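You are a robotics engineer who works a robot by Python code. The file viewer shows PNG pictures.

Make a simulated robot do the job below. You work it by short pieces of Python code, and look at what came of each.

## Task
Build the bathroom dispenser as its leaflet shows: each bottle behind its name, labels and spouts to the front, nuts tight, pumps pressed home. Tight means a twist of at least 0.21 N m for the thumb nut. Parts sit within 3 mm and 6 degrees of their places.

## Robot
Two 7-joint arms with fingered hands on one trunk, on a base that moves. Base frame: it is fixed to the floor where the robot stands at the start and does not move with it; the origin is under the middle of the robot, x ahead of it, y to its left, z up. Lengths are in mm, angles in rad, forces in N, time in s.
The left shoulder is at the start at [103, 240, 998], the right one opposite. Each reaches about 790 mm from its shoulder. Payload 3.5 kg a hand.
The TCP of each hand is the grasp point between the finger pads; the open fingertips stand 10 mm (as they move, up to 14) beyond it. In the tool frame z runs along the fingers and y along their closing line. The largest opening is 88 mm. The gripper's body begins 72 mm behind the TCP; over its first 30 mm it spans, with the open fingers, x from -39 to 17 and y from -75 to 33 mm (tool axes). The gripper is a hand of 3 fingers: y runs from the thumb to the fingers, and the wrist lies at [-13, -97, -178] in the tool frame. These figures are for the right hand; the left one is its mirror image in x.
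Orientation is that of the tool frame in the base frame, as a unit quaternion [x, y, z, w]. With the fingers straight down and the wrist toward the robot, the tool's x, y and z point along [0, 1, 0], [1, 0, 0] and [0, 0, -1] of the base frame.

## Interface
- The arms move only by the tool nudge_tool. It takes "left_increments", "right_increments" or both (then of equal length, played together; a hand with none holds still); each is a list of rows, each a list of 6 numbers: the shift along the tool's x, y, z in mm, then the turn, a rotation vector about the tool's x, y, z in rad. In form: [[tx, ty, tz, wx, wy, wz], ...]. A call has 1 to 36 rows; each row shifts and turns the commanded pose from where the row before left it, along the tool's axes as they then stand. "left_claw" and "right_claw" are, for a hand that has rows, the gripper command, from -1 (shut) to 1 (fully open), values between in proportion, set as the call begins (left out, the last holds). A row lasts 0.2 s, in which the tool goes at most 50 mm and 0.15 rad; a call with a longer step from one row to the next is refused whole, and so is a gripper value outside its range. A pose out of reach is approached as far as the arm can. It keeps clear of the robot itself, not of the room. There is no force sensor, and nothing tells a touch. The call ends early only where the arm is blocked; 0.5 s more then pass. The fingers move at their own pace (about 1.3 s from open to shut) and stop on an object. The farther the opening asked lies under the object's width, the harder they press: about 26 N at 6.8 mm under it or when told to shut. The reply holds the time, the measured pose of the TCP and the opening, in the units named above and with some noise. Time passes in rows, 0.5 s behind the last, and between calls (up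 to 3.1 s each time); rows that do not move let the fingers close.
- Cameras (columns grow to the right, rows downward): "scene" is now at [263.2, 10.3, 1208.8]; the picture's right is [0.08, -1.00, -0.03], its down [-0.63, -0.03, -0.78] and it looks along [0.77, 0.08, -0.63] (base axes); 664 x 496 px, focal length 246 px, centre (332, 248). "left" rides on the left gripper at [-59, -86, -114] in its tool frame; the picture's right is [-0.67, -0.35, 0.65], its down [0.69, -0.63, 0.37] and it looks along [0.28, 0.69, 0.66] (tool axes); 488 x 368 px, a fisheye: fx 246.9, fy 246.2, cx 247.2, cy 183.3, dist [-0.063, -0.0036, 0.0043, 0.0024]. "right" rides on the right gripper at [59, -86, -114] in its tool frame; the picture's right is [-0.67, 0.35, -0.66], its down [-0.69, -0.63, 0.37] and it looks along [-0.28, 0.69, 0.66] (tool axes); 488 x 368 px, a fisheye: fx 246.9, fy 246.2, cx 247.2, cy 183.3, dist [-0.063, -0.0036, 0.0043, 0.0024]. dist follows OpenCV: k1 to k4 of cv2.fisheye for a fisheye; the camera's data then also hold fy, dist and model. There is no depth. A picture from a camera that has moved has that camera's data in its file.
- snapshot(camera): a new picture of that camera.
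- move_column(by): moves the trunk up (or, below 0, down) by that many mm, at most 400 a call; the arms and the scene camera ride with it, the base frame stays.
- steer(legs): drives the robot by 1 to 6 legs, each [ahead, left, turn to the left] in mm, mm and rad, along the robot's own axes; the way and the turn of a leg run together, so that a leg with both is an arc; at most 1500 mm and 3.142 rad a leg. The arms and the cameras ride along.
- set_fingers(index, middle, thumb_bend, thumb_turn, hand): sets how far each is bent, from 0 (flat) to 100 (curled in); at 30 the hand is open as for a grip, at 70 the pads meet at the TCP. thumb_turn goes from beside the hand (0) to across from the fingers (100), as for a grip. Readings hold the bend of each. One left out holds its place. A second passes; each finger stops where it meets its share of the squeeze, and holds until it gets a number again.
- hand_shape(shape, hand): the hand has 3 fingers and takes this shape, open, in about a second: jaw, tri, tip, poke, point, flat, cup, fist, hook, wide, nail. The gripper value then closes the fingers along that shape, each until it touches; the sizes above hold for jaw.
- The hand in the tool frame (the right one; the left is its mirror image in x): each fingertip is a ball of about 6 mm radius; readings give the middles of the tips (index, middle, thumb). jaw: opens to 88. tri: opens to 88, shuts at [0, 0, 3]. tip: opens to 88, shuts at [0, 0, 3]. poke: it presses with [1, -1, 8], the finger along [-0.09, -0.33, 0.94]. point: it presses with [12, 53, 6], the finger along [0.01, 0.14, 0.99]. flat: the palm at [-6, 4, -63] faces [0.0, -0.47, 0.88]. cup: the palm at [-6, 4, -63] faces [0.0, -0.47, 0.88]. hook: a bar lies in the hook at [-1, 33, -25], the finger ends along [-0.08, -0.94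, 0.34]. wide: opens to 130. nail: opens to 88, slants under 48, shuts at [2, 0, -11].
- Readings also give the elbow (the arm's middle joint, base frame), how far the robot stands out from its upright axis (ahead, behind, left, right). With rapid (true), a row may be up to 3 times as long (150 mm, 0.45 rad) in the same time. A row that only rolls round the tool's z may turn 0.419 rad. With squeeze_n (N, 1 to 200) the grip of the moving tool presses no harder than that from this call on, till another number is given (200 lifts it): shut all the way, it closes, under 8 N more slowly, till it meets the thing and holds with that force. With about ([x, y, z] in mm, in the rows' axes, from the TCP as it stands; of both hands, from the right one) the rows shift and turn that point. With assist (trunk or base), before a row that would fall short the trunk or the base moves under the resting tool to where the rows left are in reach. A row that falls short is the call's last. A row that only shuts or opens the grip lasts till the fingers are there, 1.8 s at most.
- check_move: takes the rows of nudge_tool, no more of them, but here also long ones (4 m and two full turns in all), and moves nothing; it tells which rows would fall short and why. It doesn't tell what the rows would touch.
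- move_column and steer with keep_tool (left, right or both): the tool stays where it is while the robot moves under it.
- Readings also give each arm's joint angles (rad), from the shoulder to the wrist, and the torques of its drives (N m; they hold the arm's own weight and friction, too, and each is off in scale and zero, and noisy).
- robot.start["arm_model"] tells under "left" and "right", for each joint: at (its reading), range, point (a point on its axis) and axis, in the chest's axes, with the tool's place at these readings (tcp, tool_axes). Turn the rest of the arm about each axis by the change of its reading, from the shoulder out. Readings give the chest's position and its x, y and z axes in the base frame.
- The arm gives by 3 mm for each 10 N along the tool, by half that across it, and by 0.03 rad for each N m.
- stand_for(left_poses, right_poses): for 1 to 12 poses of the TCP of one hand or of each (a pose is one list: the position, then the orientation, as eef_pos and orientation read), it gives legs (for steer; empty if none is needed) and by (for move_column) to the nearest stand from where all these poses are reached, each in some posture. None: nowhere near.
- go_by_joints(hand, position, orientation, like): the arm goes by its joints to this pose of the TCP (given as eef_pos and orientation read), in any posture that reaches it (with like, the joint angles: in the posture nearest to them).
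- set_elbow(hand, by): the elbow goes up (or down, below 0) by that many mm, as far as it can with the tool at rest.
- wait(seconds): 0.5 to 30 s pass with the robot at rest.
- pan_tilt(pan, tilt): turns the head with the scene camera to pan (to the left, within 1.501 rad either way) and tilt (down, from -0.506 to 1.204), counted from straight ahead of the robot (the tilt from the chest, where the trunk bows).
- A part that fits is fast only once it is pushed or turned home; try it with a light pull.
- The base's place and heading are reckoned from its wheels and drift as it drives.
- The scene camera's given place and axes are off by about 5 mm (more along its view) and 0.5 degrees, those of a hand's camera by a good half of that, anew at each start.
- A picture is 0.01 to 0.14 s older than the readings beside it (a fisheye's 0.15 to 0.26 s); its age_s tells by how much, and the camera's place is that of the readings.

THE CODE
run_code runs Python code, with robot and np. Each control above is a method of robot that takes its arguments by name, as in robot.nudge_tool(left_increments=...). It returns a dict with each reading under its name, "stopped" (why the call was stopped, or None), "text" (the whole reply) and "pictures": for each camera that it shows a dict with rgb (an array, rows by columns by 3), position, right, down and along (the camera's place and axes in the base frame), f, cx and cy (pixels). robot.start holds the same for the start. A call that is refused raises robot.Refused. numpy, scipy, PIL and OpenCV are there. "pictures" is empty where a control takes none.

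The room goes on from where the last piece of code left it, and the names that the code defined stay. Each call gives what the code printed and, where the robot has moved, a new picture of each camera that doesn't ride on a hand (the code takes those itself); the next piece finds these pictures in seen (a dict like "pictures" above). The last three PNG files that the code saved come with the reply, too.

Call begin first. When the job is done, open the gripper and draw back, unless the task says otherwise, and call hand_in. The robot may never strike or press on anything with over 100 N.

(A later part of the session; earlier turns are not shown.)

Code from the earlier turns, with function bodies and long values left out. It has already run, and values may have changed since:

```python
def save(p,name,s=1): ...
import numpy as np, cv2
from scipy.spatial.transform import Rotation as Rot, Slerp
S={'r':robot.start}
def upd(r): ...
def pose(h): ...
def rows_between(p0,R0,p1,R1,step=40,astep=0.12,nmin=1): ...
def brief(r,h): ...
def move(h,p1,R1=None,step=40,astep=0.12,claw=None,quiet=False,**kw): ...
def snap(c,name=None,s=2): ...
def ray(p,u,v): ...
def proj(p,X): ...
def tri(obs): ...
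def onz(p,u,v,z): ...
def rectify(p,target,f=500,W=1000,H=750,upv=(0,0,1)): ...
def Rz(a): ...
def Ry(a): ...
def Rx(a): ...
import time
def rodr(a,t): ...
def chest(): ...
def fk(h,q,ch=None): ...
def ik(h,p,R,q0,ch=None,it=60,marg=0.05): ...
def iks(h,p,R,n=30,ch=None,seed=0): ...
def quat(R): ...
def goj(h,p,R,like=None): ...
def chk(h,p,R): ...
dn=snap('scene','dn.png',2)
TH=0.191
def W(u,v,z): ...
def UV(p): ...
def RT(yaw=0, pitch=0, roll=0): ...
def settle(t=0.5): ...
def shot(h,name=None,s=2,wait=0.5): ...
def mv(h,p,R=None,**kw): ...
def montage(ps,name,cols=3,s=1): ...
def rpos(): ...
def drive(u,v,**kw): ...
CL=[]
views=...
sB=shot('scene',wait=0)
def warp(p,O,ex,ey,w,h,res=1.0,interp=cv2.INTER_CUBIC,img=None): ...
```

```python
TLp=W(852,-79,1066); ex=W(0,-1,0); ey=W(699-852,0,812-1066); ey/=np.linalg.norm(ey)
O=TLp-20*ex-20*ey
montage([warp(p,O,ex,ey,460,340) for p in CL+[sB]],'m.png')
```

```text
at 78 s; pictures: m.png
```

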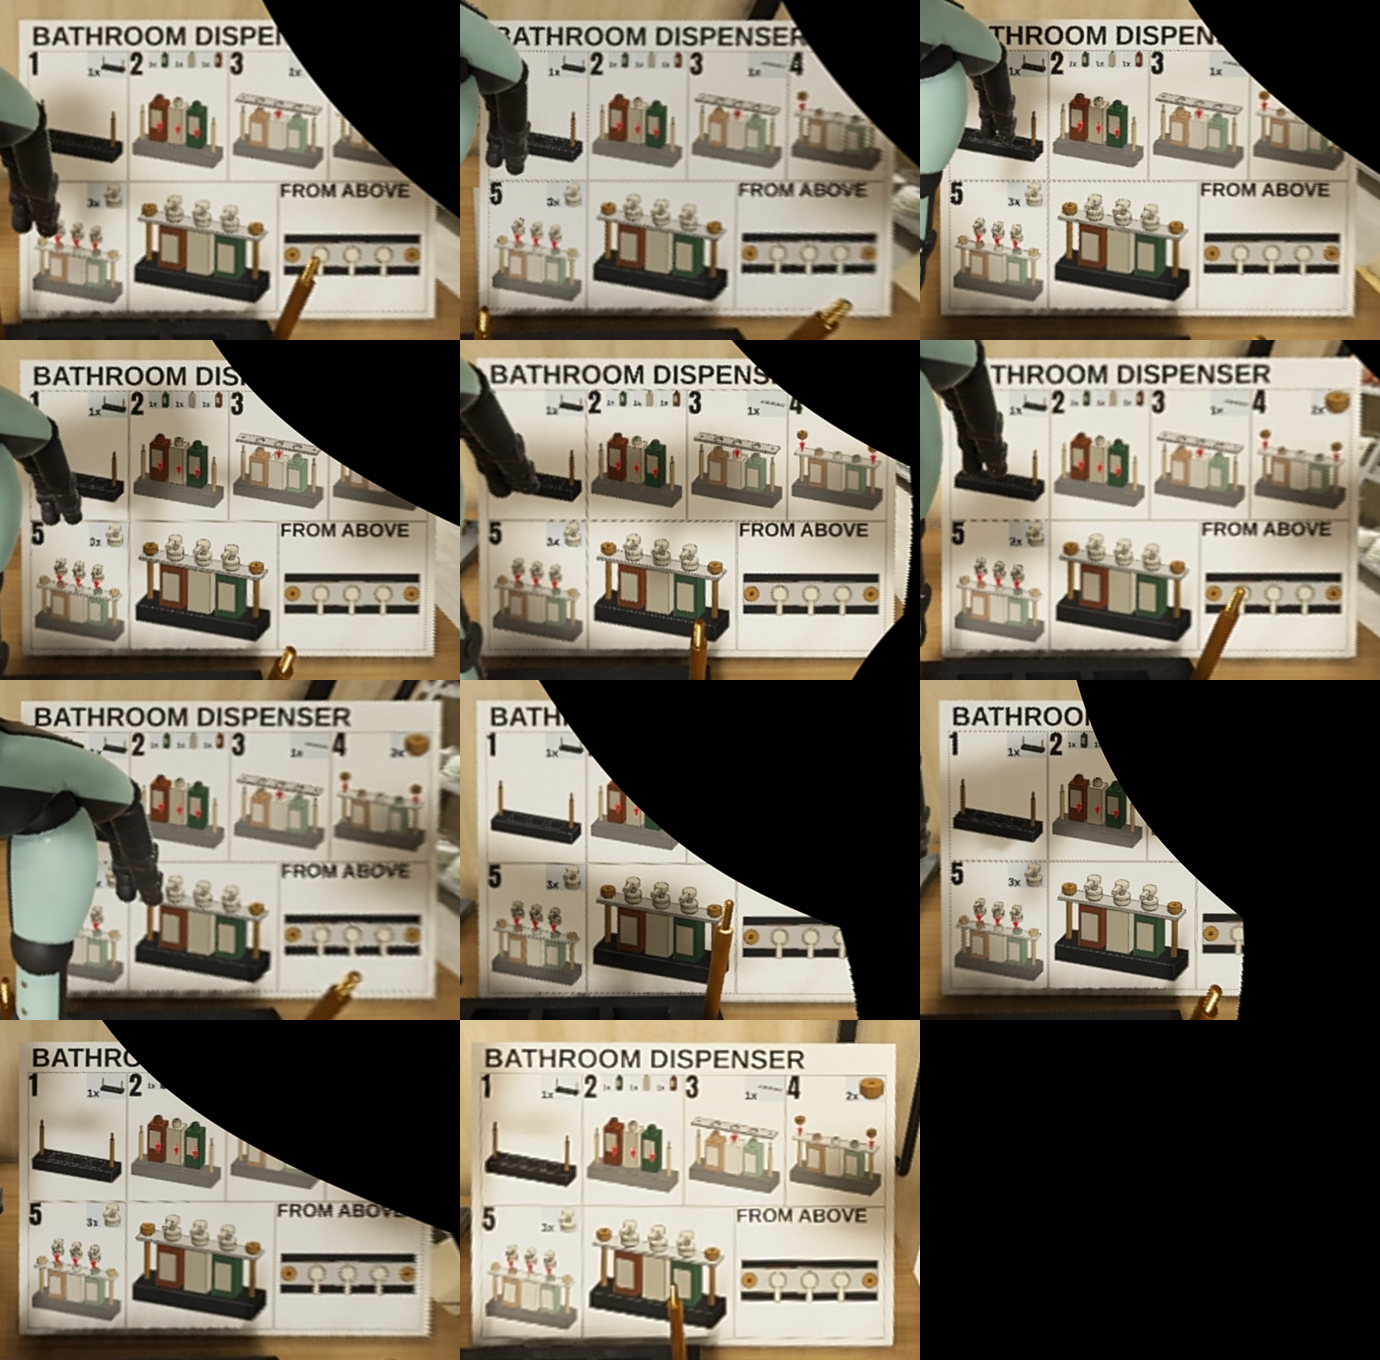

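```python
from scipy.optimize import least_squares
def gray(im): return cv2.GaussianBlur(cv2.cvtColor(im,cv2.COLOR_RGB2GRAY).astype(np.float32),(0,0),1.0)
def match(ref,img,pts,hw=11,sr=10,thr=0.85):
    out=[]
    for i,(x,y) in enumerate(pts):
        x=int(x);y=int(y)
        if x-hw-sr<0 or y-hw-sr<0 or x+hw+sr>=img.shape[1] or y+hw+sr>=img.shape[0]: continue
        t=ref[y-hw:y+hw+1,x-hw:x+hw+1]; s=img[y-hw-sr:y+hw+sr+1,x-hw-sr:x+hw+sr+1]
        if s.std()<3: continue
        c=cv2.matchTemplate(s,t,cv2.TM_CCOEFF_NORMED); j,k=np.unravel_index(c.argmax(),c.shape)
        if c[j,k]<thr or j in(0,2*sr) or k in (0,2*sr): continue
        g=np.array([c[j,k+1]-c[j,k-1],c[j+1,k]-c[j-1,k]])/2
        H=np.array([[c[j,k+1]+c[j,k-1]-2*c[j,k],(c[j+1,k+1]+c[j-1,k-1]-c[j+1,k-1]-c[j-1,k+1])/4],[0,c[j+1,k]+c[j-1,k]-2*c[j,k]]]);H[1,0]=H[0,1]
        if np.linalg.eigvalsh(H).max()>-0.008: continue
        d=-np.linalg.solve(H,g)
        if np.abs(d).max()>1: continue
        out.append((i,x+k-sr+d[0],y+j-sr+d[1],c[j,k]))
    return out
def camR(p): return np.stack([p['right'],p['down'],p['along']],1)
def orth(M): U,_,V=np.linalg.svd(M); return U@V
def withpose(p,pos,R):
    q=dict(p); q['position']=pos; q['right'],q['down'],q['along']=R[:,0],R[:,1],R[:,2]; return q
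def corr(p,x):
    R=orth(camR(p)); return withpose(p,np.array(p['position'])+R@x[:3],R@Rot.from_rotvec(x[3:6]).as_matrix())
Wp=[gray(warp(p,O,ex,ey,460,340)) for p in CL+[sB]]
# feature points: from several reference views
feats=[]
occ=np.zeros((340,460),np.uint8); occ[28:305,28:428]=255
for ri,rect in [(9,(25,25,130,310)),(3,(130,60,270,310)),(3,(270,170,430,300)),(5,(130,25,430,170))]:
    m=np.zeros_like(occ); m[rect[1]:rect[3],rect[0]:rect[2]]=255; m&=occ
    c=cv2.goodFeaturesToTrack(Wp[ri],60,0.04,12,mask=m,blockSize=7)[:,0]
    for xy in c: feats.append((ri,xy))
obs=[]
for fi,(ri,xy) in enumerate(feats):
    for vi in range(len(CL)):
        m=match(Wp[ri],Wp[vi],[xy])
        if m:
            uv=proj(CL[vi],O+m[0][1]*ex+m[0][2]*ey)[0]; obs.append((vi,fi,uv[0],uv[1]))
obs=np.array(obs); print(len(feats),len(obs),np.bincount(obs[:,0].astype(int)))
vi_=obs[:,0].astype(int);fi_=obs[:,1].astype(int); F0=np.array([f[1] for f in feats],float)
ez=np.cross(ex,ey); B0=np.stack([ex,ey,ez],1)
def unpack(x,nv):
    he=x[:6]; pl=x[6:9]; dv=x[9:9+6*nv].reshape(nv,6); F=F0+x[9+6*nv:].reshape(-1,2)
    B=B0@Rot.from_rotvec([pl[1],pl[2],0]).as_matrix(); X=O+ez*pl[0]+F@B[:,:2].T
    return he,dv,X,B,O+ez*pl[0],F
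def resid(x,sp=0.3,sa=0.001):
    he,dv,X,B,_,F=unpack(x,len(CL)); r=np.zeros((len(obs),2))
    for v in range(len(CL)):
        k=vi_==v; r[k]=proj(corr(CL[v],he+dv[v]),X[fi_[k]])-obs[k,2:]
    return np.r_[r.ravel()/0.25,he[:3]/3,he[3:]/0.006,(dv[:,:3]/sp).ravel(),(dv[:,3:]/sa).ravel(),(F-F0).ravel()/20]
x0=np.zeros(9+6*len(CL)+2*len(feats))
t=time.time(); sol=least_squares(resid,x0,loss='soft_l1',x_scale='jac',max_nfev=25); print(time.time()-t)
he,dv,X,B,O1,F=unpack(sol.x,len(CL)); r=sol.fun[:2*len(obs)]*0.25
print('he',he[:3],he[3:]*1000,'plane',sol.x[6:9],'med',np.median(np.abs(r)),np.percentile(np.abs(r),95)); print(dv*np.array([1,1,1,1000,1000,1000]))
```

```text
190 1459 [161 171 159 156 170 175 150  82 108 127]
45.128291845321655
he [ 0.557  1.211 -4.811] [1.686 3.385 1.697] plane [-2.676  0.02   0.006] med 0.03216839248042902 0.15356823483388526
[[ 0.166 -0.098  0.323 -0.14  -0.579  0.816]
 [ 0.147  0.132 -0.403  2.02   0.631 -0.38 ]
 [ 0.192 -0.397  1.589  0.36   0.576  0.1  ]
 [-0.186  0.971  0.24   0.268 -0.176 -0.324]
 [ 0.423 -0.336  0.129 -0.279  2.198 -0.623]
 [-0.436  0.74  -0.25  -1.051 -0.456 -0.05 ]
 [-0.145 -0.214  0.039  0.036  0.048  0.015]
 [ 0.1   -0.339  0.103  0.451  0.117 -0.261]
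 [-0.351  0.768 -0.676 -0.374 -0.356  0.279]
 [-0.009  0.015 -0.746 -0.452 -0.749  0.62 ]]
at 78 s; pictures: none, as the robot has not moved
```

```python
mv('left',W(560,100,1030),RT(-0.2))
print(UV(pose('right')[0]),S['r']['right_joint angles'])
CR=[]
views=[(W(560,-400,1000),RT(0.3)),(W(640,-420,1020),RT(0.6)),(W(660,-330,1020),RT(0.3)),(W(630,-290,1000),RT(0.2)),(W(600,-330,1010),RT(0.3,0.35)),(W(600,-330,1010),RT(0.7,0.0,0.3)),(W(580,-300,1010),RT(0.9,0.1)),(W(520,-280,1000),RT(0.9,0.3)),(W(640,-400,1000),RT(0.2,-0.15,0.1))]
for i,(p_,R_) in enumerate(views):
    try:
        mv('right',p_,R_,quiet=True); CR.append(shot('right',wait=1.0)); print(i,'   ',UV(pose('right')[0]),CR[-1]['q'])
    except Exception as e: print(i,str(e)[:200])
montage(CR,'m.png')
```

```text
left t 79.9 pos [ 529.9  205.2 1030.1] q [0.71, 0.704, -0.001, 0.005] gap 87.9 stopped None
[ 516.587 -807.555 1031.6  ] [0.323, 1.454, 0.939, 1.967, 2.436, -2.407, 1.269]
0     [ 558.358 -399.26  1001.2  ] [ 1.936  0.967 -0.85   2.206  2.14  -2.152  2.072]
1     [ 641.743 -419.966 1020.   ] [ 1.686  0.86  -0.548  1.888  2.04  -2.135  1.386]
2     [ 658.414 -327.958 1020.4  ] [ 1.93   0.644 -0.829  1.7    1.908 -2.176  1.803]
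3     [ 630.794 -293.284  998.3  ] [ 1.995  0.571 -0.946  1.74   1.915 -2.204  2.059]
4     [ 598.174 -329.245 1011.8  ] [ 1.876  0.733 -0.885  2.196  1.649 -2.197  2.138]
5     [ 601.613 -330.419 1010.2  ] [ 1.665  0.7   -0.562  1.874  2.007 -1.906  1.431]
6     [ 579.102 -297.243 1009.6  ] [ 1.751  0.618 -0.641  1.972  1.874 -1.957  1.326]
7     [ 521.681 -282.371 1000.7  ] [ 1.676  0.588 -0.642  2.274  1.662 -1.929  1.534]
8     [ 639.13  -400.822 1000.5  ] [ 1.845  0.883 -0.815  1.833  2.1   -2.121  1.857]
at 102 s; pictures: scene, m.png
```

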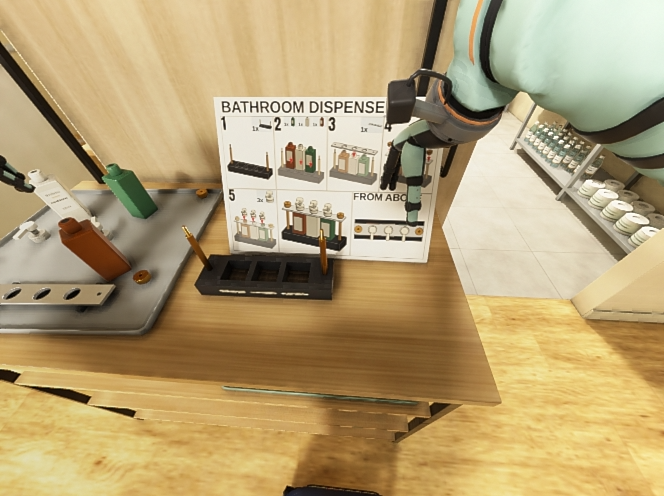

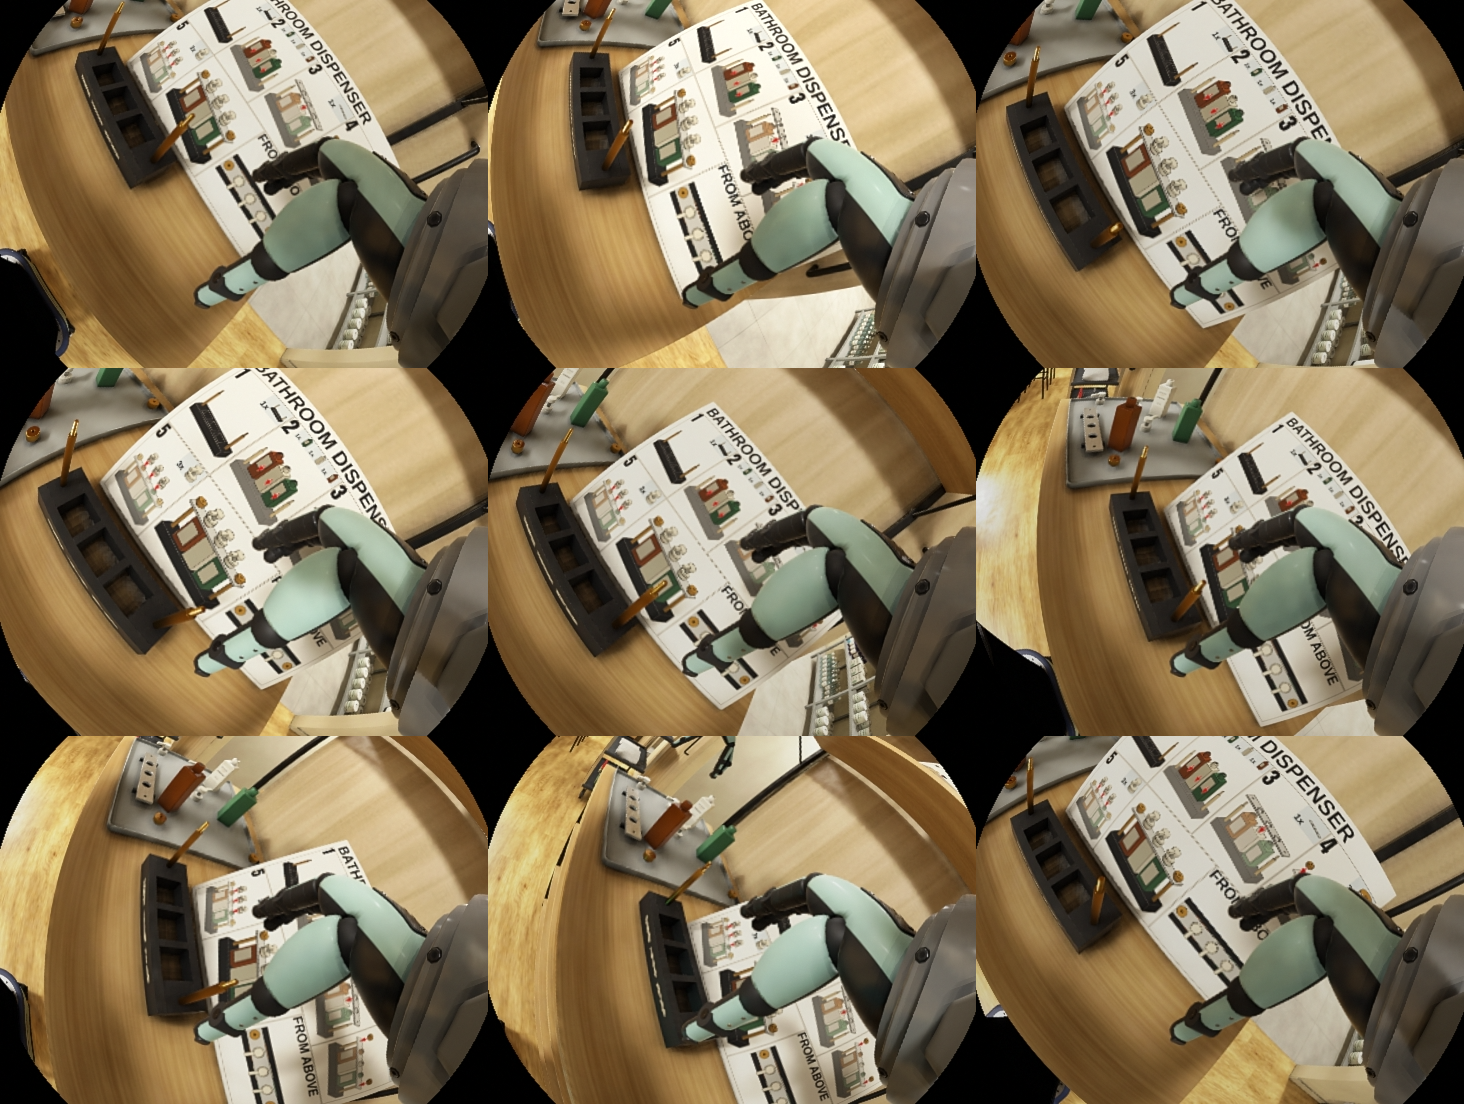

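```python
CLc=[corr(p,he+dv[i]) for i,p in enumerate(CL)]
LO,Lx,Ly=O1,B[:,0],B[:,1]
handmask=np.ones((368,488),np.float32)
cv2.fillPoly(handmask,[np.array([[0,150],[60,160],[110,140],[170,128],[250,165],[245,200],[205,200],[240,235],[310,280],[305,312],[215,280],[140,250],[110,368],[0,368]])],0)
def validmask(p):
    m=(cv2.GaussianBlur(p['rgb'].max(2).astype(np.float32),(0,0),1)>-1).astype(np.float32)
    yy,xx=np.mgrid[:m.shape[0],:m.shape[1]]
    if p['cam']!='scene':
        m*=np.hypot(xx-247.2,yy-183.3)<236
        m*=handmask if p['cam']=='left' else handmask[:,::-1]
    m[:2]=0;m[-2:]=0;m[:,:2]=0;m[:,-2:]=0
    return m
st=[]
for p in CLc:
    w=warp(p,LO,Lx,Ly,460,340).astype(np.float32); m=warp(p,LO,Lx,Ly,460,340,img=validmask(p),interp=cv2.INTER_LINEAR)>0.99
    w[~m]=np.nan; st.append(w)
import warnings; warnings.simplefilter('ignore')
TM=np.nan_to_num(np.nanmedian(np.array(st),0),nan=190).astype(np.uint8); TMg=gray(TM)
occ=np.zeros((340,460),np.uint8); occ[28:305,28:425]=255; occ[:60,370:]=0
TP=cv2.goodFeaturesToTrack(TMg,300,0.02,10,mask=occ,blockSize=7)[:,0]; print(len(TP))
def lobs(p,sr=10):
    g=gray(warp(p,LO,Lx,Ly,460,340)); m=match(TMg,g,TP,sr=sr,thr=0.85)
    if len(m)==0: return np.zeros((0,2)),np.zeros((0,2))
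    m=np.array(m); uv=proj(p,LO+m[:,1:2]*Lx+m[:,2:3]*Ly)
    return TP[m[:,0].astype(int)],uv
def locate(p,sp=5,sa=0.01,verbose=True,sr=14):
    q=p
    for it in range(3):
        F,uv=lobs(q,sr if it==0 else 5)
        if len(F)<8:
            print('locate failed',len(F)); return p
        X=LO+F[:,:1]*Lx+F[:,1:]*Ly
        s=least_squares(lambda x: np.r_[(proj(corr(p,x),X)-uv).ravel()/0.15,x[:3]/sp,x[3:]/sa],np.zeros(6),loss='soft_l1',x_scale=[1,1,1,.003,.003,.003])
        q=corr(p,s.x)
    q['F']=F;q['uv']=uv
    if verbose: print('loc',p['cam'],p['id'],'n',len(F),'med px %.2f'%(np.median(np.abs(s.fun[:-6]))*0.15),'dpos(uv)',UV(q['position']-p['position']),'drot(uv) mrad',1000*UV(Rot.from_matrix(camR(q)@orth(camR(p)).T).as_rotvec()))
    return q
CLl=[locate(corr(p,he)) for p in CL]; CRl=[locate(p) for p in CR]; sBl=locate(sB)
save(dict(rgb=TM),'tm.png',2)
```

```text
242
loc left 7 n 186 med px 0.02 dpos(uv) [-0.098 -0.248 -0.79 ] drot(uv) mrad [ 0.822 -1.783  0.108]
loc left 8 n 214 med px 0.03 dpos(uv) [-0.505  0.262 -0.088] drot(uv) mrad [-2.145 -0.642 -1.471]
loc left 9 n 192 med px 0.03 dpos(uv) [ 1.448 -0.333 -0.894] drot(uv) mrad [-0.343  1.025 -0.639]
loc left 10 n 181 med px 0.03 dpos(uv) [-0.455  1.069 -0.522] drot(uv) mrad [-0.599 -0.946 -0.457]
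loc left 11 n 210 med px 0.04 dpos(uv) [ 0.379 -0.55  -0.105] drot(uv) mrad [-1.803  1.507 -0.201]
loc left 12 n 219 med px 0.03 dpos(uv) [-0.24   0.911  0.208] drot(uv) mrad [0.33  0.817 0.944]
loc left 13 n 191 med px 0.03 dpos(uv) [ 0.431 -0.143  0.502] drot(uv) mrad [ 0.169  1.091 -0.149]
loc left 14 n 100 med px 0.06 dpos(uv) [ 0.385 -0.458  0.032] drot(uv) mrad [ 0.011 -0.319  0.582]
loc left 15 n 124 med px 0.04 dpos(uv) [-0.729  0.475  0.889] drot(uv) mrad [ 0.227  1.242 -0.144]
loc left 16 n 144 med px 0.03 dpos(uv) [-0.406 -0.232  0.784] drot(uv) mrad [1.467 0.417 0.36 ]
loc right 18 n 179 med px 0.05 dpos(uv) [-1.891 -0.196  1.241] drot(uv) mrad [-2.214  1.704  5.381]
loc right 19 n 183 med px 0.05 dpos(uv) [-3.194 -1.067  1.614] drot(uv) mrad [-3.523 -1.121  1.917]
loc right 20 n 158 med px 0.06 dpos(uv) [-1.815  0.305  0.823] drot(uv) mrad [-3.81   3.137  1.559]
loc right 21 n 150 med px 0.08 dpos(uv) [-2.091  1.441  2.235] drot(uv) mrad [-4.57   2.348  1.114]
loc right 22 n 159 med px 0.04 dpos(uv) [-2.611 -0.314  2.2  ] drot(uv) mrad [-6.08   3.822  1.524]
loc right 23 n 128 med px 0.05 dpos(uv) [-2.938 -0.049  0.725] drot(uv) mrad [-5.081 -1.932  0.065]
loc right 24 n 110 med px 0.07 dpos(uv) [-3.162 -1.092  0.543] drot(uv) mrad [-3.812 -0.752  1.074]
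loc right 25 n 95 med px 0.07 dpos(uv) [-0.289  0.447  2.009] drot(uv) mrad [-5.473  3.868  1.494]
loc right 26 n 157 med px 0.07 dpos(uv) [-2.086  1.664  2.317] drot(uv) mrad [-3.87   0.937  4.256]
loc scene 17 n 230 med px 0.06 dpos(uv) [-0.228 -0.135  1.921] drot(uv) mrad [ -8.916  -3.506 -10.573]
at 102 s; pictures: tm.png
```

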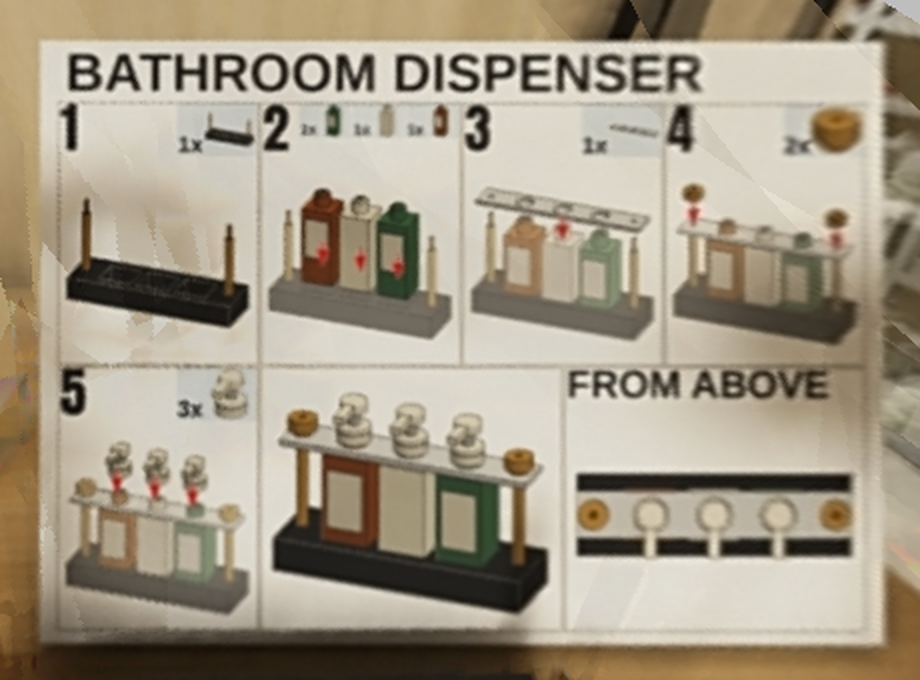

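```python
def relcorr(p,q):
    R=orth(camR(p)); return np.r_[R.T@(q['position']-p['position']),Rot.from_matrix(R.T@camR(q)).as_rotvec()]
xs=np.array([relcorr(p,q) for p,q in zip(CR,CRl)]); print(xs.mean(0),xs.std(0))
HE={'left':he.copy(),'right':xs.mean(0),'scene':relcorr(sB,sBl)}
def cal(p): return corr(p,HE[p['cam']])
def gain(im,g=0.5): return (255*(im/255.)**g).astype(np.uint8)
def top(p,u0,u1,v0,v1,z,res=0.25,g=1,grid=10):
    # picture: up = +u, right = -v
    im=warp(p,W(u1,v1,z),W(0,-1,0),W(-1,0,0),v1-v0,u1-u0,res)
    if g!=1: im=gain(im,g)
    im=np.ascontiguousarray(im)
    if grid:
        for u in range(int(np.ceil(u0/grid)*grid),int(u1)+1,grid):
            y=int(round((u1-u)/res)); cv2.line(im,(0,y),(8,y),(255,0,0),1)
            if u%(2*grid)==0: cv2.putText(im,str(u),(10,y+4),0,0.4,(255,255,0),1)
        for v in range(int(np.ceil(v0/grid)*grid),int(v1)+1,grid):
            x=int(round((v1-v)/res)); cv2.line(im,(x,0),(x,8),(255,0,0),1)
            if v%(2*grid)==0: cv2.putText(im,str(v),(x-14,20),0,0.4,(255,255,0),1)
    return im
montage([top(p,580,690,-330,-40,840,0.25,0.5) for p in [CLl[9],CLl[8],CRl[3]]],'m.png',1)
```

```text
[-0.469 -0.234 -2.612 -0.002 -0.001 -0.004] [1.008 0.724 0.823 0.002 0.002 0.001]
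at 102 s; pictures: m.png
```

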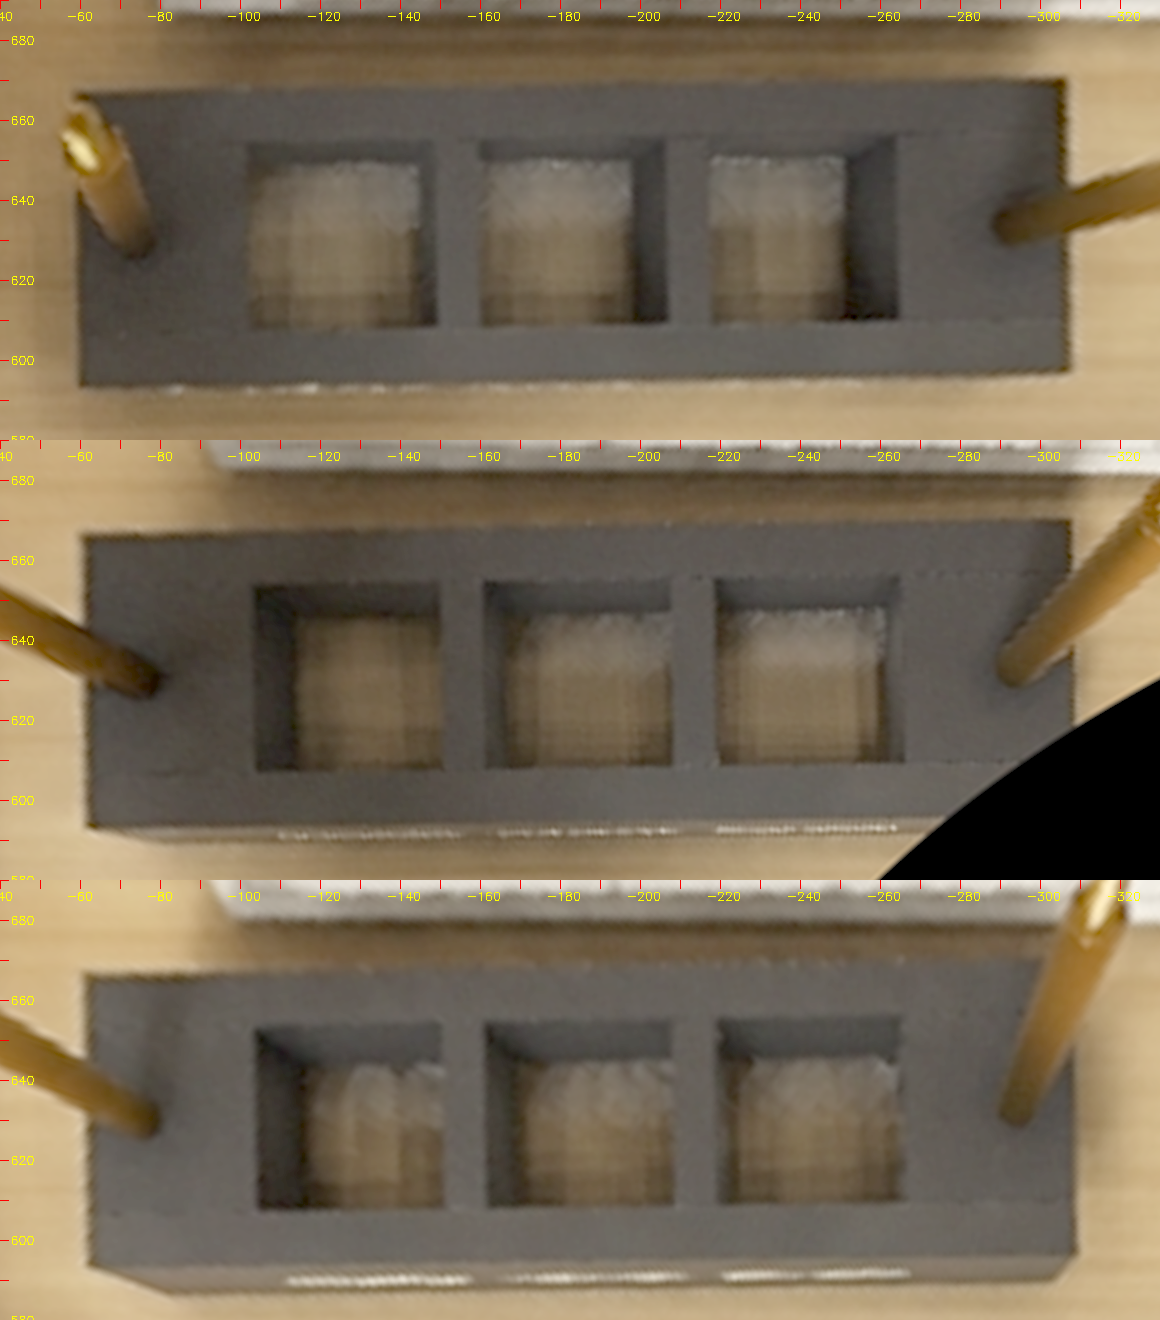

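```python
from scipy.ndimage import map_coordinates
def edge_search(p,A,Bp,sr=2.5,g=0.6,thr=2.0,sign=0):
    # A: 3D points, Bp: nearby 3D points along the edge. returns found px, normal, ok
    a=proj(p,A);b=proj(p,Bp);t=b-a;t/=np.linalg.norm(t,axis=1)[:,None]+1e-9;n=np.stack([-t[:,1],t[:,0]],1)
    im=255*(p['rgb']/255.)**g; s=np.arange(-sr-0.5,sr+0.51,0.25); prof=0
    for dt in (-1.5,-0.75,0,0.75,1.5):
        P=a[:,None]+s[None,:,None]*n[:,None]+dt*t[:,None]
        prof=prof+np.stack([map_coordinates(im[...,c],[P[...,1],P[...,0]],order=1,mode='nearest') for c in range(3)],-1)/5
    d=prof[:,4:]-prof[:,:-4]; G=np.linalg.norm(d,axis=2)/1.7; ss=s[2:-2]
    G=cv2.GaussianBlur(G,(5,1),1.0)
    k=G.argmax(1); ok=(k>0)&(k<len(ss)-1)&(G.max(1)>thr); k=np.clip(k,1,len(ss)-2); i=np.arange(len(k))
    den=G[i,k-1]+G[i,k+1]-2*G[i,k]; off=ss[k]+0.25*0.5*(G[i,k-1]-G[i,k+1])/np.where(den<-1e-9,den,-1e9)
    H,Wd=im.shape[:2]; ok&=(a[:,0]>4)&(a[:,0]<Wd-5)&(a[:,1]>4)&(a[:,1]<H-5)
    if p.get('model')=='fisheye': ok&=np.hypot(a[:,0]-247.2,a[:,1]-183.3)<236
    return a+off[:,None]*n,n,ok
def segpts(segs,ds=4,ns=None):
    A=[];Bp=[]
    for j,(a,b) in enumerate(segs):
        n=ns[j]; t=(np.arange(n)+0.5)/n*0.9+0.05
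        A.append(a+t[:,None]*(b-a)); Bp.append(a+(t[:,None]+0.01)*(b-a))
    return np.vstack(A),np.vstack(Bp)
def fit_edges(views,model,x0,sig,srs=(3,2,1.5),thr=2.0,ds=4,mask=True,verbose=True):
    # model(x,p)-> list of segments
    x=np.array(x0,float); x0=x.copy(); sig=np.array(sig,float)
    NS=[[max(1,int(np.linalg.norm(b-a)/ds)) for a,b in model(x,p)] for p in views]
    for sr in srs:
        D=[]
        for p,ns in zip(views,NS):
            A,Bp=segpts(model(x,p),ns=ns); e,n,ok=edge_search(p,A,Bp,sr,thr=thr)
            if mask: ok&=map_coordinates(validmask(p),[e[:,1],e[:,0]],order=0)>0.5
            D.append((e,n,ok))
        def f(x):
            r=[(((proj(p,segpts(model(x,p),ns=ns)[0])-e)*n).sum(1))[ok]/0.3 for p,ns,(e,n,ok) in zip(views,NS,D)]
            return np.r_[np.concatenate(r),(x-x0)/sig]
        s=least_squares(f,x,loss='cauchy',x_scale=sig); x=s.x
    if verbose: print('fit',x,'n',len(s.fun)-len(x),'med px %.2f'%(np.median(np.abs(s.fun[:-len(x)]))*0.3))
    return x
def rectsegs(T,c,hu,hv,z):
    P=[T(c[0]+a*hu,c[1]+b*hv,z) for a,b in [(-1,-1),(1,-1),(1,1),(-1,1)]]; return [(P[i],P[(i+1)%4]) for i in range(4)]
def frame(u,v,z,yaw):
    o=W(u,v,z);R=Rz(TH+yaw); return lambda a,b,c: o+R@np.array([a,b,c],float)
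def base_model(x,p=None):
    T=frame(*x[:4]); s=rectsegs(T,(0,0),x[4],x[5],0)
    s=[s[0],s[1],s[2]]
    for k in (-1,0,1): s+=rectsegs(T,(x[9],k*x[6]),x[7],x[8],0)
    return s
VB=[CLl[i] for i in (0,1,2,3,8,9)]+[CRl[i] for i in (0,1,2,3,4,5,6,8)]
xb=fit_edges(VB,base_model,[632,-184,835,0.015,36.5,124,58,23.5,23.5,0],[5,5,5,.03,3,3,2,2,2,2])
def overlay(p,segs,target,f=900,Wd=900,H=600,g=0.6,col=(0,255,0),pts=(),upv=(0,0,1)):
    v=rectify(p,target,f,Wd,H,upv); im=np.ascontiguousarray(gain(v['rgb'],g))
    for a,b in segs:
        q=proj(v,[a,b]); cv2.line(im,tuple((q[0]*16).astype(int)),tuple((q[1]*16).astype(int)),col,1,cv2.LINE_AA,4)
    for a in pts:
        q=proj(v,a)[0]; cv2.drawMarker(im,tuple(np.round(q).astype(int)),(255,0,255),cv2.MARKER_CROSS,9,1)
    v['rgb']=im; return v
T=frame(*xb[:4])
def crop(p,X,f=2000,Wd=300,H=300,g=0.8): 
    v=rectify(p,X,f,Wd,H); v['rgb']=gain(v['rgb'],g); return v
PV=[CLl[7],CLl[0],CLl[8],CRl[0],CRl[3]]
cl=[crop(p,T(0,108,85),1500,280,400) for p in PV]; cr=[crop(p,T(0,-108,85),1500,280,400) for p in PV]
montage(cl+cr,'posts.png',5)
save(overlay(CRl[3],base_model(xb),T(0,0,0),f=1100,Wd=1100,H=500),'ov.png')
```

```text
fit [ 633.099 -183.969  836.677    0.015   37.136  125.349   58.242   23.566   23.683   -0.279] n 2890 med px 0.16
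at 102 s; pictures: posts.png, ov.png
```

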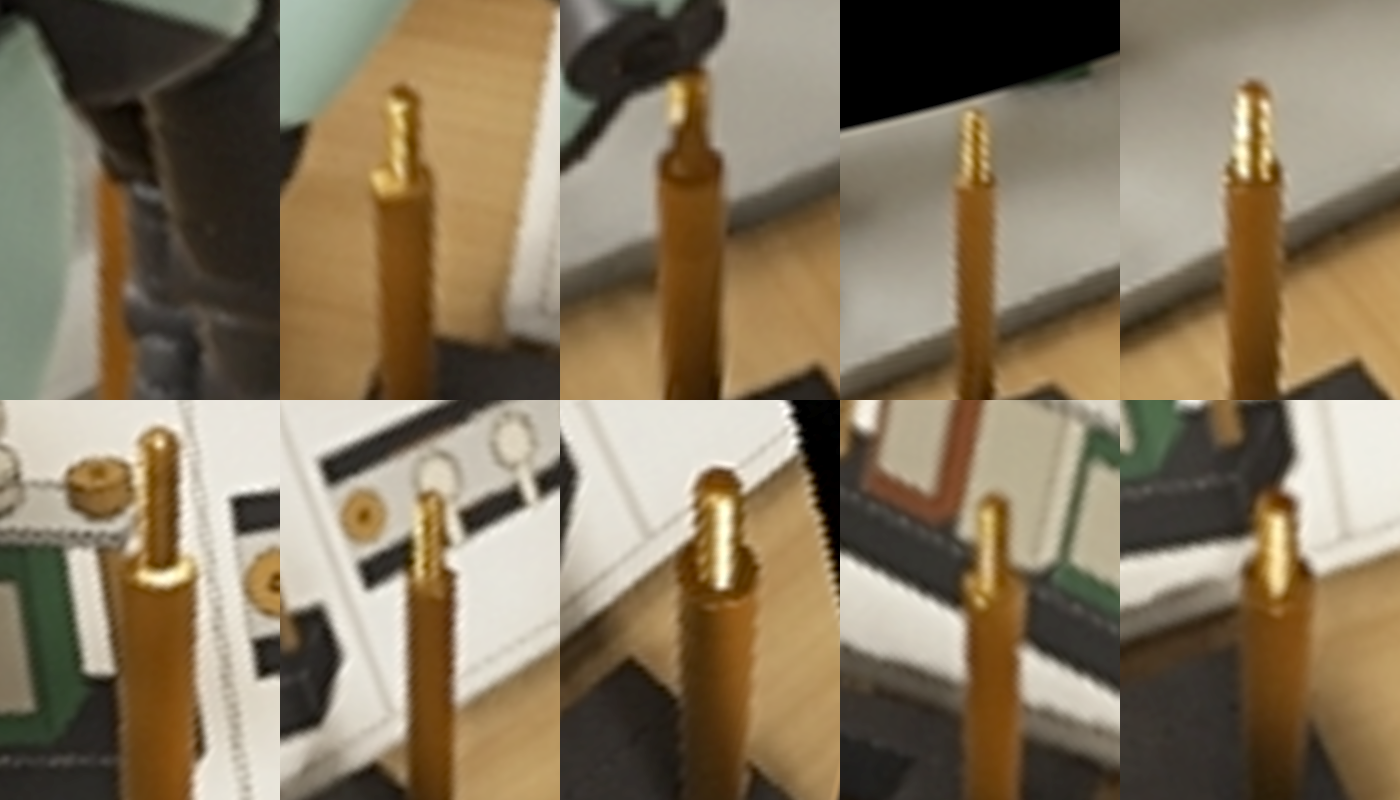

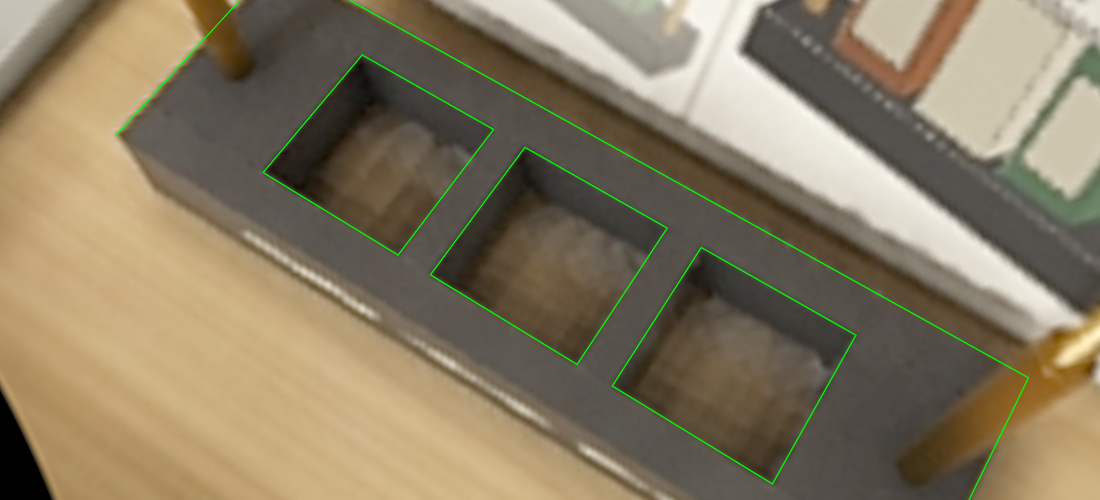

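```python
def BF(X): return Rz(-TH-xb[3])@(np.array(X)-W(*xb[:3]))
for nm,o in [('L tip',[(cl[1],403-280,87),(cl[3],974-840,110),(cl[4],1254-1120,82)]),('R tip',[(cr[0],158,428-400),(cr[1],428-280,490-400),(cr[2],716-560,470-400),(cr[3],993-840,492-400),(cr[4],1274-1120,494-400)]),
 ('L sh',[(cl[1],402-280,182),(cl[2],690-560,165),(cl[3],975-840,179),(cl[4],1254-1120,174)]),('R sh',[(cr[0],159,571-400),(cr[1],432-280,580-400),(cr[2],719-560,574-400),(cr[3],993-840,587-400),(cr[4],1278-1120,584-400)])]:
    X,e=tri(o); print(nm,BF(X),UV(X),e)
def bot_model(x,p=None):
    T=frame(*xb[:4]); return [(T(-37.1,-120,x[0]),T(-37.1,120,x[0]))]
print(fit_edges([CLl[7],CLl[0],CRl[0],CRl[7]],bot_model,[-34],[10],srs=(5,2)))
save(overlay(CLl[7],base_model(xb)+bot_model([-34]),T(0,0,0),f=800,Wd=1100,H=500),'ov.png')
```

```text
L tip [  0.621 111.3   110.329] [632.012 -72.673 947.005] [0.315 0.569 0.295]
R tip [   0.264 -110.417  111.324] [ 635.058 -294.369  948.001] [0.574 0.061 0.435 0.527 0.268]
L sh [  0.219 111.294  89.232] [631.609 -72.685 925.909] [0.553 0.43  0.464 0.459]
R sh [  -0.77  -110.582   89.567] [ 634.026 -294.55   926.244] [0.054 0.202 0.125 0.437 0.185]
fit [-34.517] n 236 med px 0.17
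[-34.517]
at 102 s; pictures: ov.png
```

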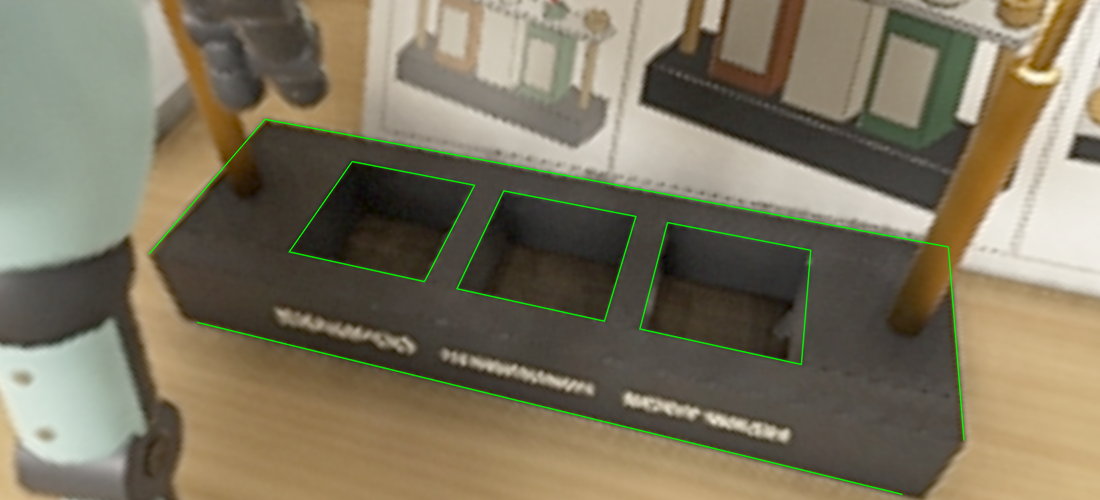

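```python
mv('right',W(500,-640,1030),RT(0.2))
pp=W(470,100,1080)
mv('left',pp,RT(0))
q,ok=ik('left',pp,RT(0),[1.9,1.2,-0.85,2.2,2.1,-2.1,1.5]);print(q,ok,fk('left',q)[2][3],S['r']['left_elbow'])
r=goj('left',pp,RT(0),q)
```

```text
right t 104.3 pos [ 615.8 -535.2 1029.5] q [0.554, 0.833, -0.002, -0.001] gap 87.8 stopped None
left t 106.1 pos [ 441.   188.1 1080.7] q [0.636, 0.772, 0.001, -0.002] gap 87.9 stopped None
[ 1.682  2.483 -0.895  2.027  2.577 -1.549  0.621] True [  84.998  153.401 1138.56 ] [140.3, 224.1, 1059.9]
left t 109.5 pos [ 442.7  186.7 1080.9] q [0.636, 0.772, 0.001, 0.002] gap 87.9 stopped None
[1.635, 2.52, -0.873, 2.032, 2.602, -1.513, 0.583] [82.3, 148.1, 1143.4]
at 110 s; pictures: scene
```

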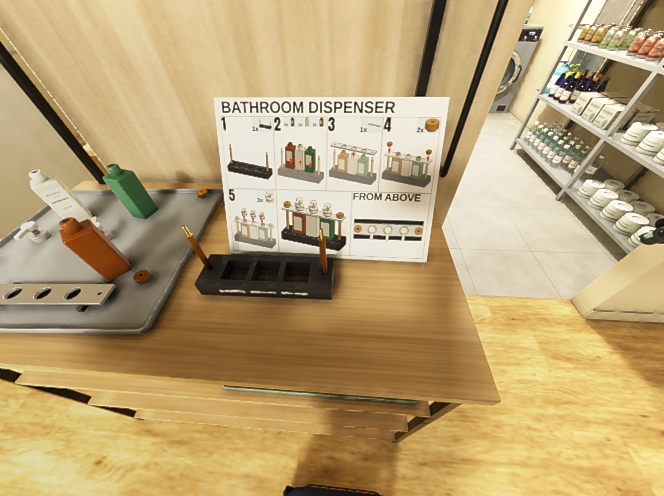

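```python
def lst(h,p,R,n=60,k=14):
    for s in iks(h,p,R,n=n)[:k]: print('  ',round(s[0],2),s[1],UV(s[2])-np.array([rpos()[0],rpos()[1],0]))
lst('left',W(633,-184,930),RT(0))
print('right mirrored'); lst('right',W(633,-350-166,930),RT(0))
print(robot.stand_for(left_poses=[list(W(633,-184,930))+quat(RT(0))])['text'])
```

```text
0.33 [ 1.44   1.103 -0.624  2.18   1.88  -2.235  1.997] [361.055 432.045 993.729]
   0.33 [ 1.46   1.123 -0.653  2.181  1.87  -2.197  1.984] [ 359.461  434.426 1000.304]
   0.33 [ 1.462  1.125 -0.656  2.181  1.87  -2.193  1.983] [ 359.309  434.639 1000.906]
   0.32 [ 2.613  1.296 -2.107  2.194  1.678 -1.178  1.798] [ 297.685  412.573 1203.964]
   0.32 [ 1.789  1.311 -1.091  2.195 -2.476  1.794 -2.371] [ 338.266  447.92  1078.09 ]
   0.32 [ 2.578  1.308 -2.063  2.196  1.681 -1.207  1.802] [ 299.62   416.015 1198.327]
   0.31 [ 2.437  1.343 -1.887  2.199  1.697 -1.318  1.815] [ 307.146  427.037 1176.761]
   0.31 [ 2.328  1.358 -1.753  2.201  1.71  -1.397  1.825] [ 312.446  433.502 1160.91 ]
   0.24 [ 1.609  1.234 -0.858  2.189 -2.621  1.979 -2.515] [ 348.861  444.76  1040.827]
   0.16 [ 1.292  0.875 -0.374  2.171  2.055 -2.698  2.189] [374.42  396.703 930.411]
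   0.13 [ 1.286  0.862 -0.363  2.17   2.071 -2.73   2.206] [374.974 394.295 927.371]
   0.09 [ 1.489  1.15  -0.694  2.183 -2.772  2.147 -2.66 ] [ 357.154  437.423 1009.114]
   0.08 [-0.618  2.487  1.177  2.041 -2.055  1.244 -2.133] [ 282.51   413.782 1173.711]
   0.06 [ 1.473  1.136 -0.672  2.182 -2.797  2.173 -2.685] [ 358.416  435.842 1004.393]
right mirrored
   0.35 [ 1.441  1.085 -0.619  2.167  1.875 -2.24   1.979] [ 357.408 -429.631  990.03 ]
   0.35 [ 1.466  1.11  -0.657  2.168  1.863 -2.192  1.964] [ 355.374 -432.756  998.343]
   0.34 [ 1.467  1.111 -0.658  2.168  1.862 -2.19   1.963] [ 355.301 -432.863  998.674]
   0.33 [ 2.609  1.284 -2.103  2.181  1.68  -1.167  1.778] [ 293.726 -410.836 1203.358]
   0.33 [ 1.798  1.3   -1.1    2.183 -2.471  1.783 -2.381] [ 333.912 -446.558 1077.563]
   0.33 [ 2.579  1.295 -2.065  2.183  1.683 -1.193  1.782] [ 295.359 -413.898 1198.449]
   0.33 [ 2.428  1.332 -1.876  2.186  1.699 -1.313  1.796] [ 303.404 -425.92  1175.085]
   0.33 [ 2.329  1.346 -1.755  2.188  1.71  -1.385  1.806] [ 308.223 -431.905 1160.473]
   0.25 [ 1.618  1.224 -0.867  2.176 -2.617  1.969 -2.524] [ 344.52  -443.444 1040.09 ]
   0.16 [ 1.295  0.855 -0.372  2.158  2.046 -2.703  2.169] [ 370.68  -393.388  927.247]
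   0.13 [ 1.289  0.841 -0.361  2.158  2.064 -2.737  2.188] [ 371.26  -390.764  924.019]
   0.09 [ 1.497  1.139 -0.702  2.17  -2.769  2.137 -2.67 ] [ 352.898 -436.021 1008.121]
   0.07 [-0.623  2.499  1.181  2.028 -2.047  1.235 -2.146] [ 278.483 -411.641 1172.896]
   0.07 [ 1.481  1.124 -0.678  2.169 -2.797  2.166 -2.697] [ 354.263 -434.299 1002.957]
legs: []
by: 0.0
at 110 s; pictures: scene
```

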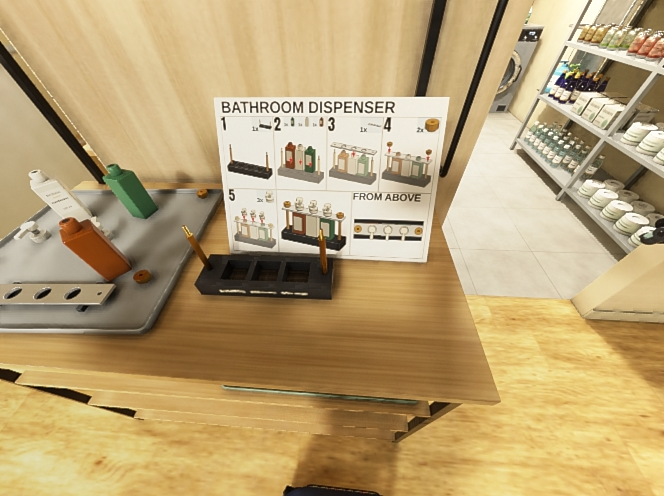

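```python
mv('left',W(580,-60,1030),RT(-0.3)); print(S['r']['left_joint angles'])
drive(108,-80)
VO=[]
for p_,R_ in [(W(600,230,1010),RT(-0.3)),(W(645,154,1000),RT(-0.8)),(W(560,130,1000),RT(0.0)),]:
    mv('left',p_,R_,quiet=True); VO.append(cal(shot('left',wait=1.0))); print(UV(pose('left')[0]),VO[-1]['q'])
for i,p in enumerate(VO): save(p,'v%d.png'%i,2)
```

```text
left t 111.9 pos [ 582.4   52.5 1028.5] q [0.746, 0.666, 0.0, -0.003] gap 87.9 stopped None
[1.616, 1.855, -0.719, 2.135, 2.251, -1.552, 0.995]
robot [111.567 -78.813  -0.003] None
[ 600.386  229.496 1010.7  ] [ 1.538  1.901 -0.752  2.103  2.194 -1.424  0.864]
[643.905 152.738 998.5  ] [ 1.569  1.539 -0.737  1.899  2.293 -1.501  0.473]
[ 559.97   130.569 1001.2  ] [ 1.897  1.614 -0.913  2.377  2.155 -1.876  1.855]
at 123 s; pictures: scene, v0.png, v1.png, v2.png
```

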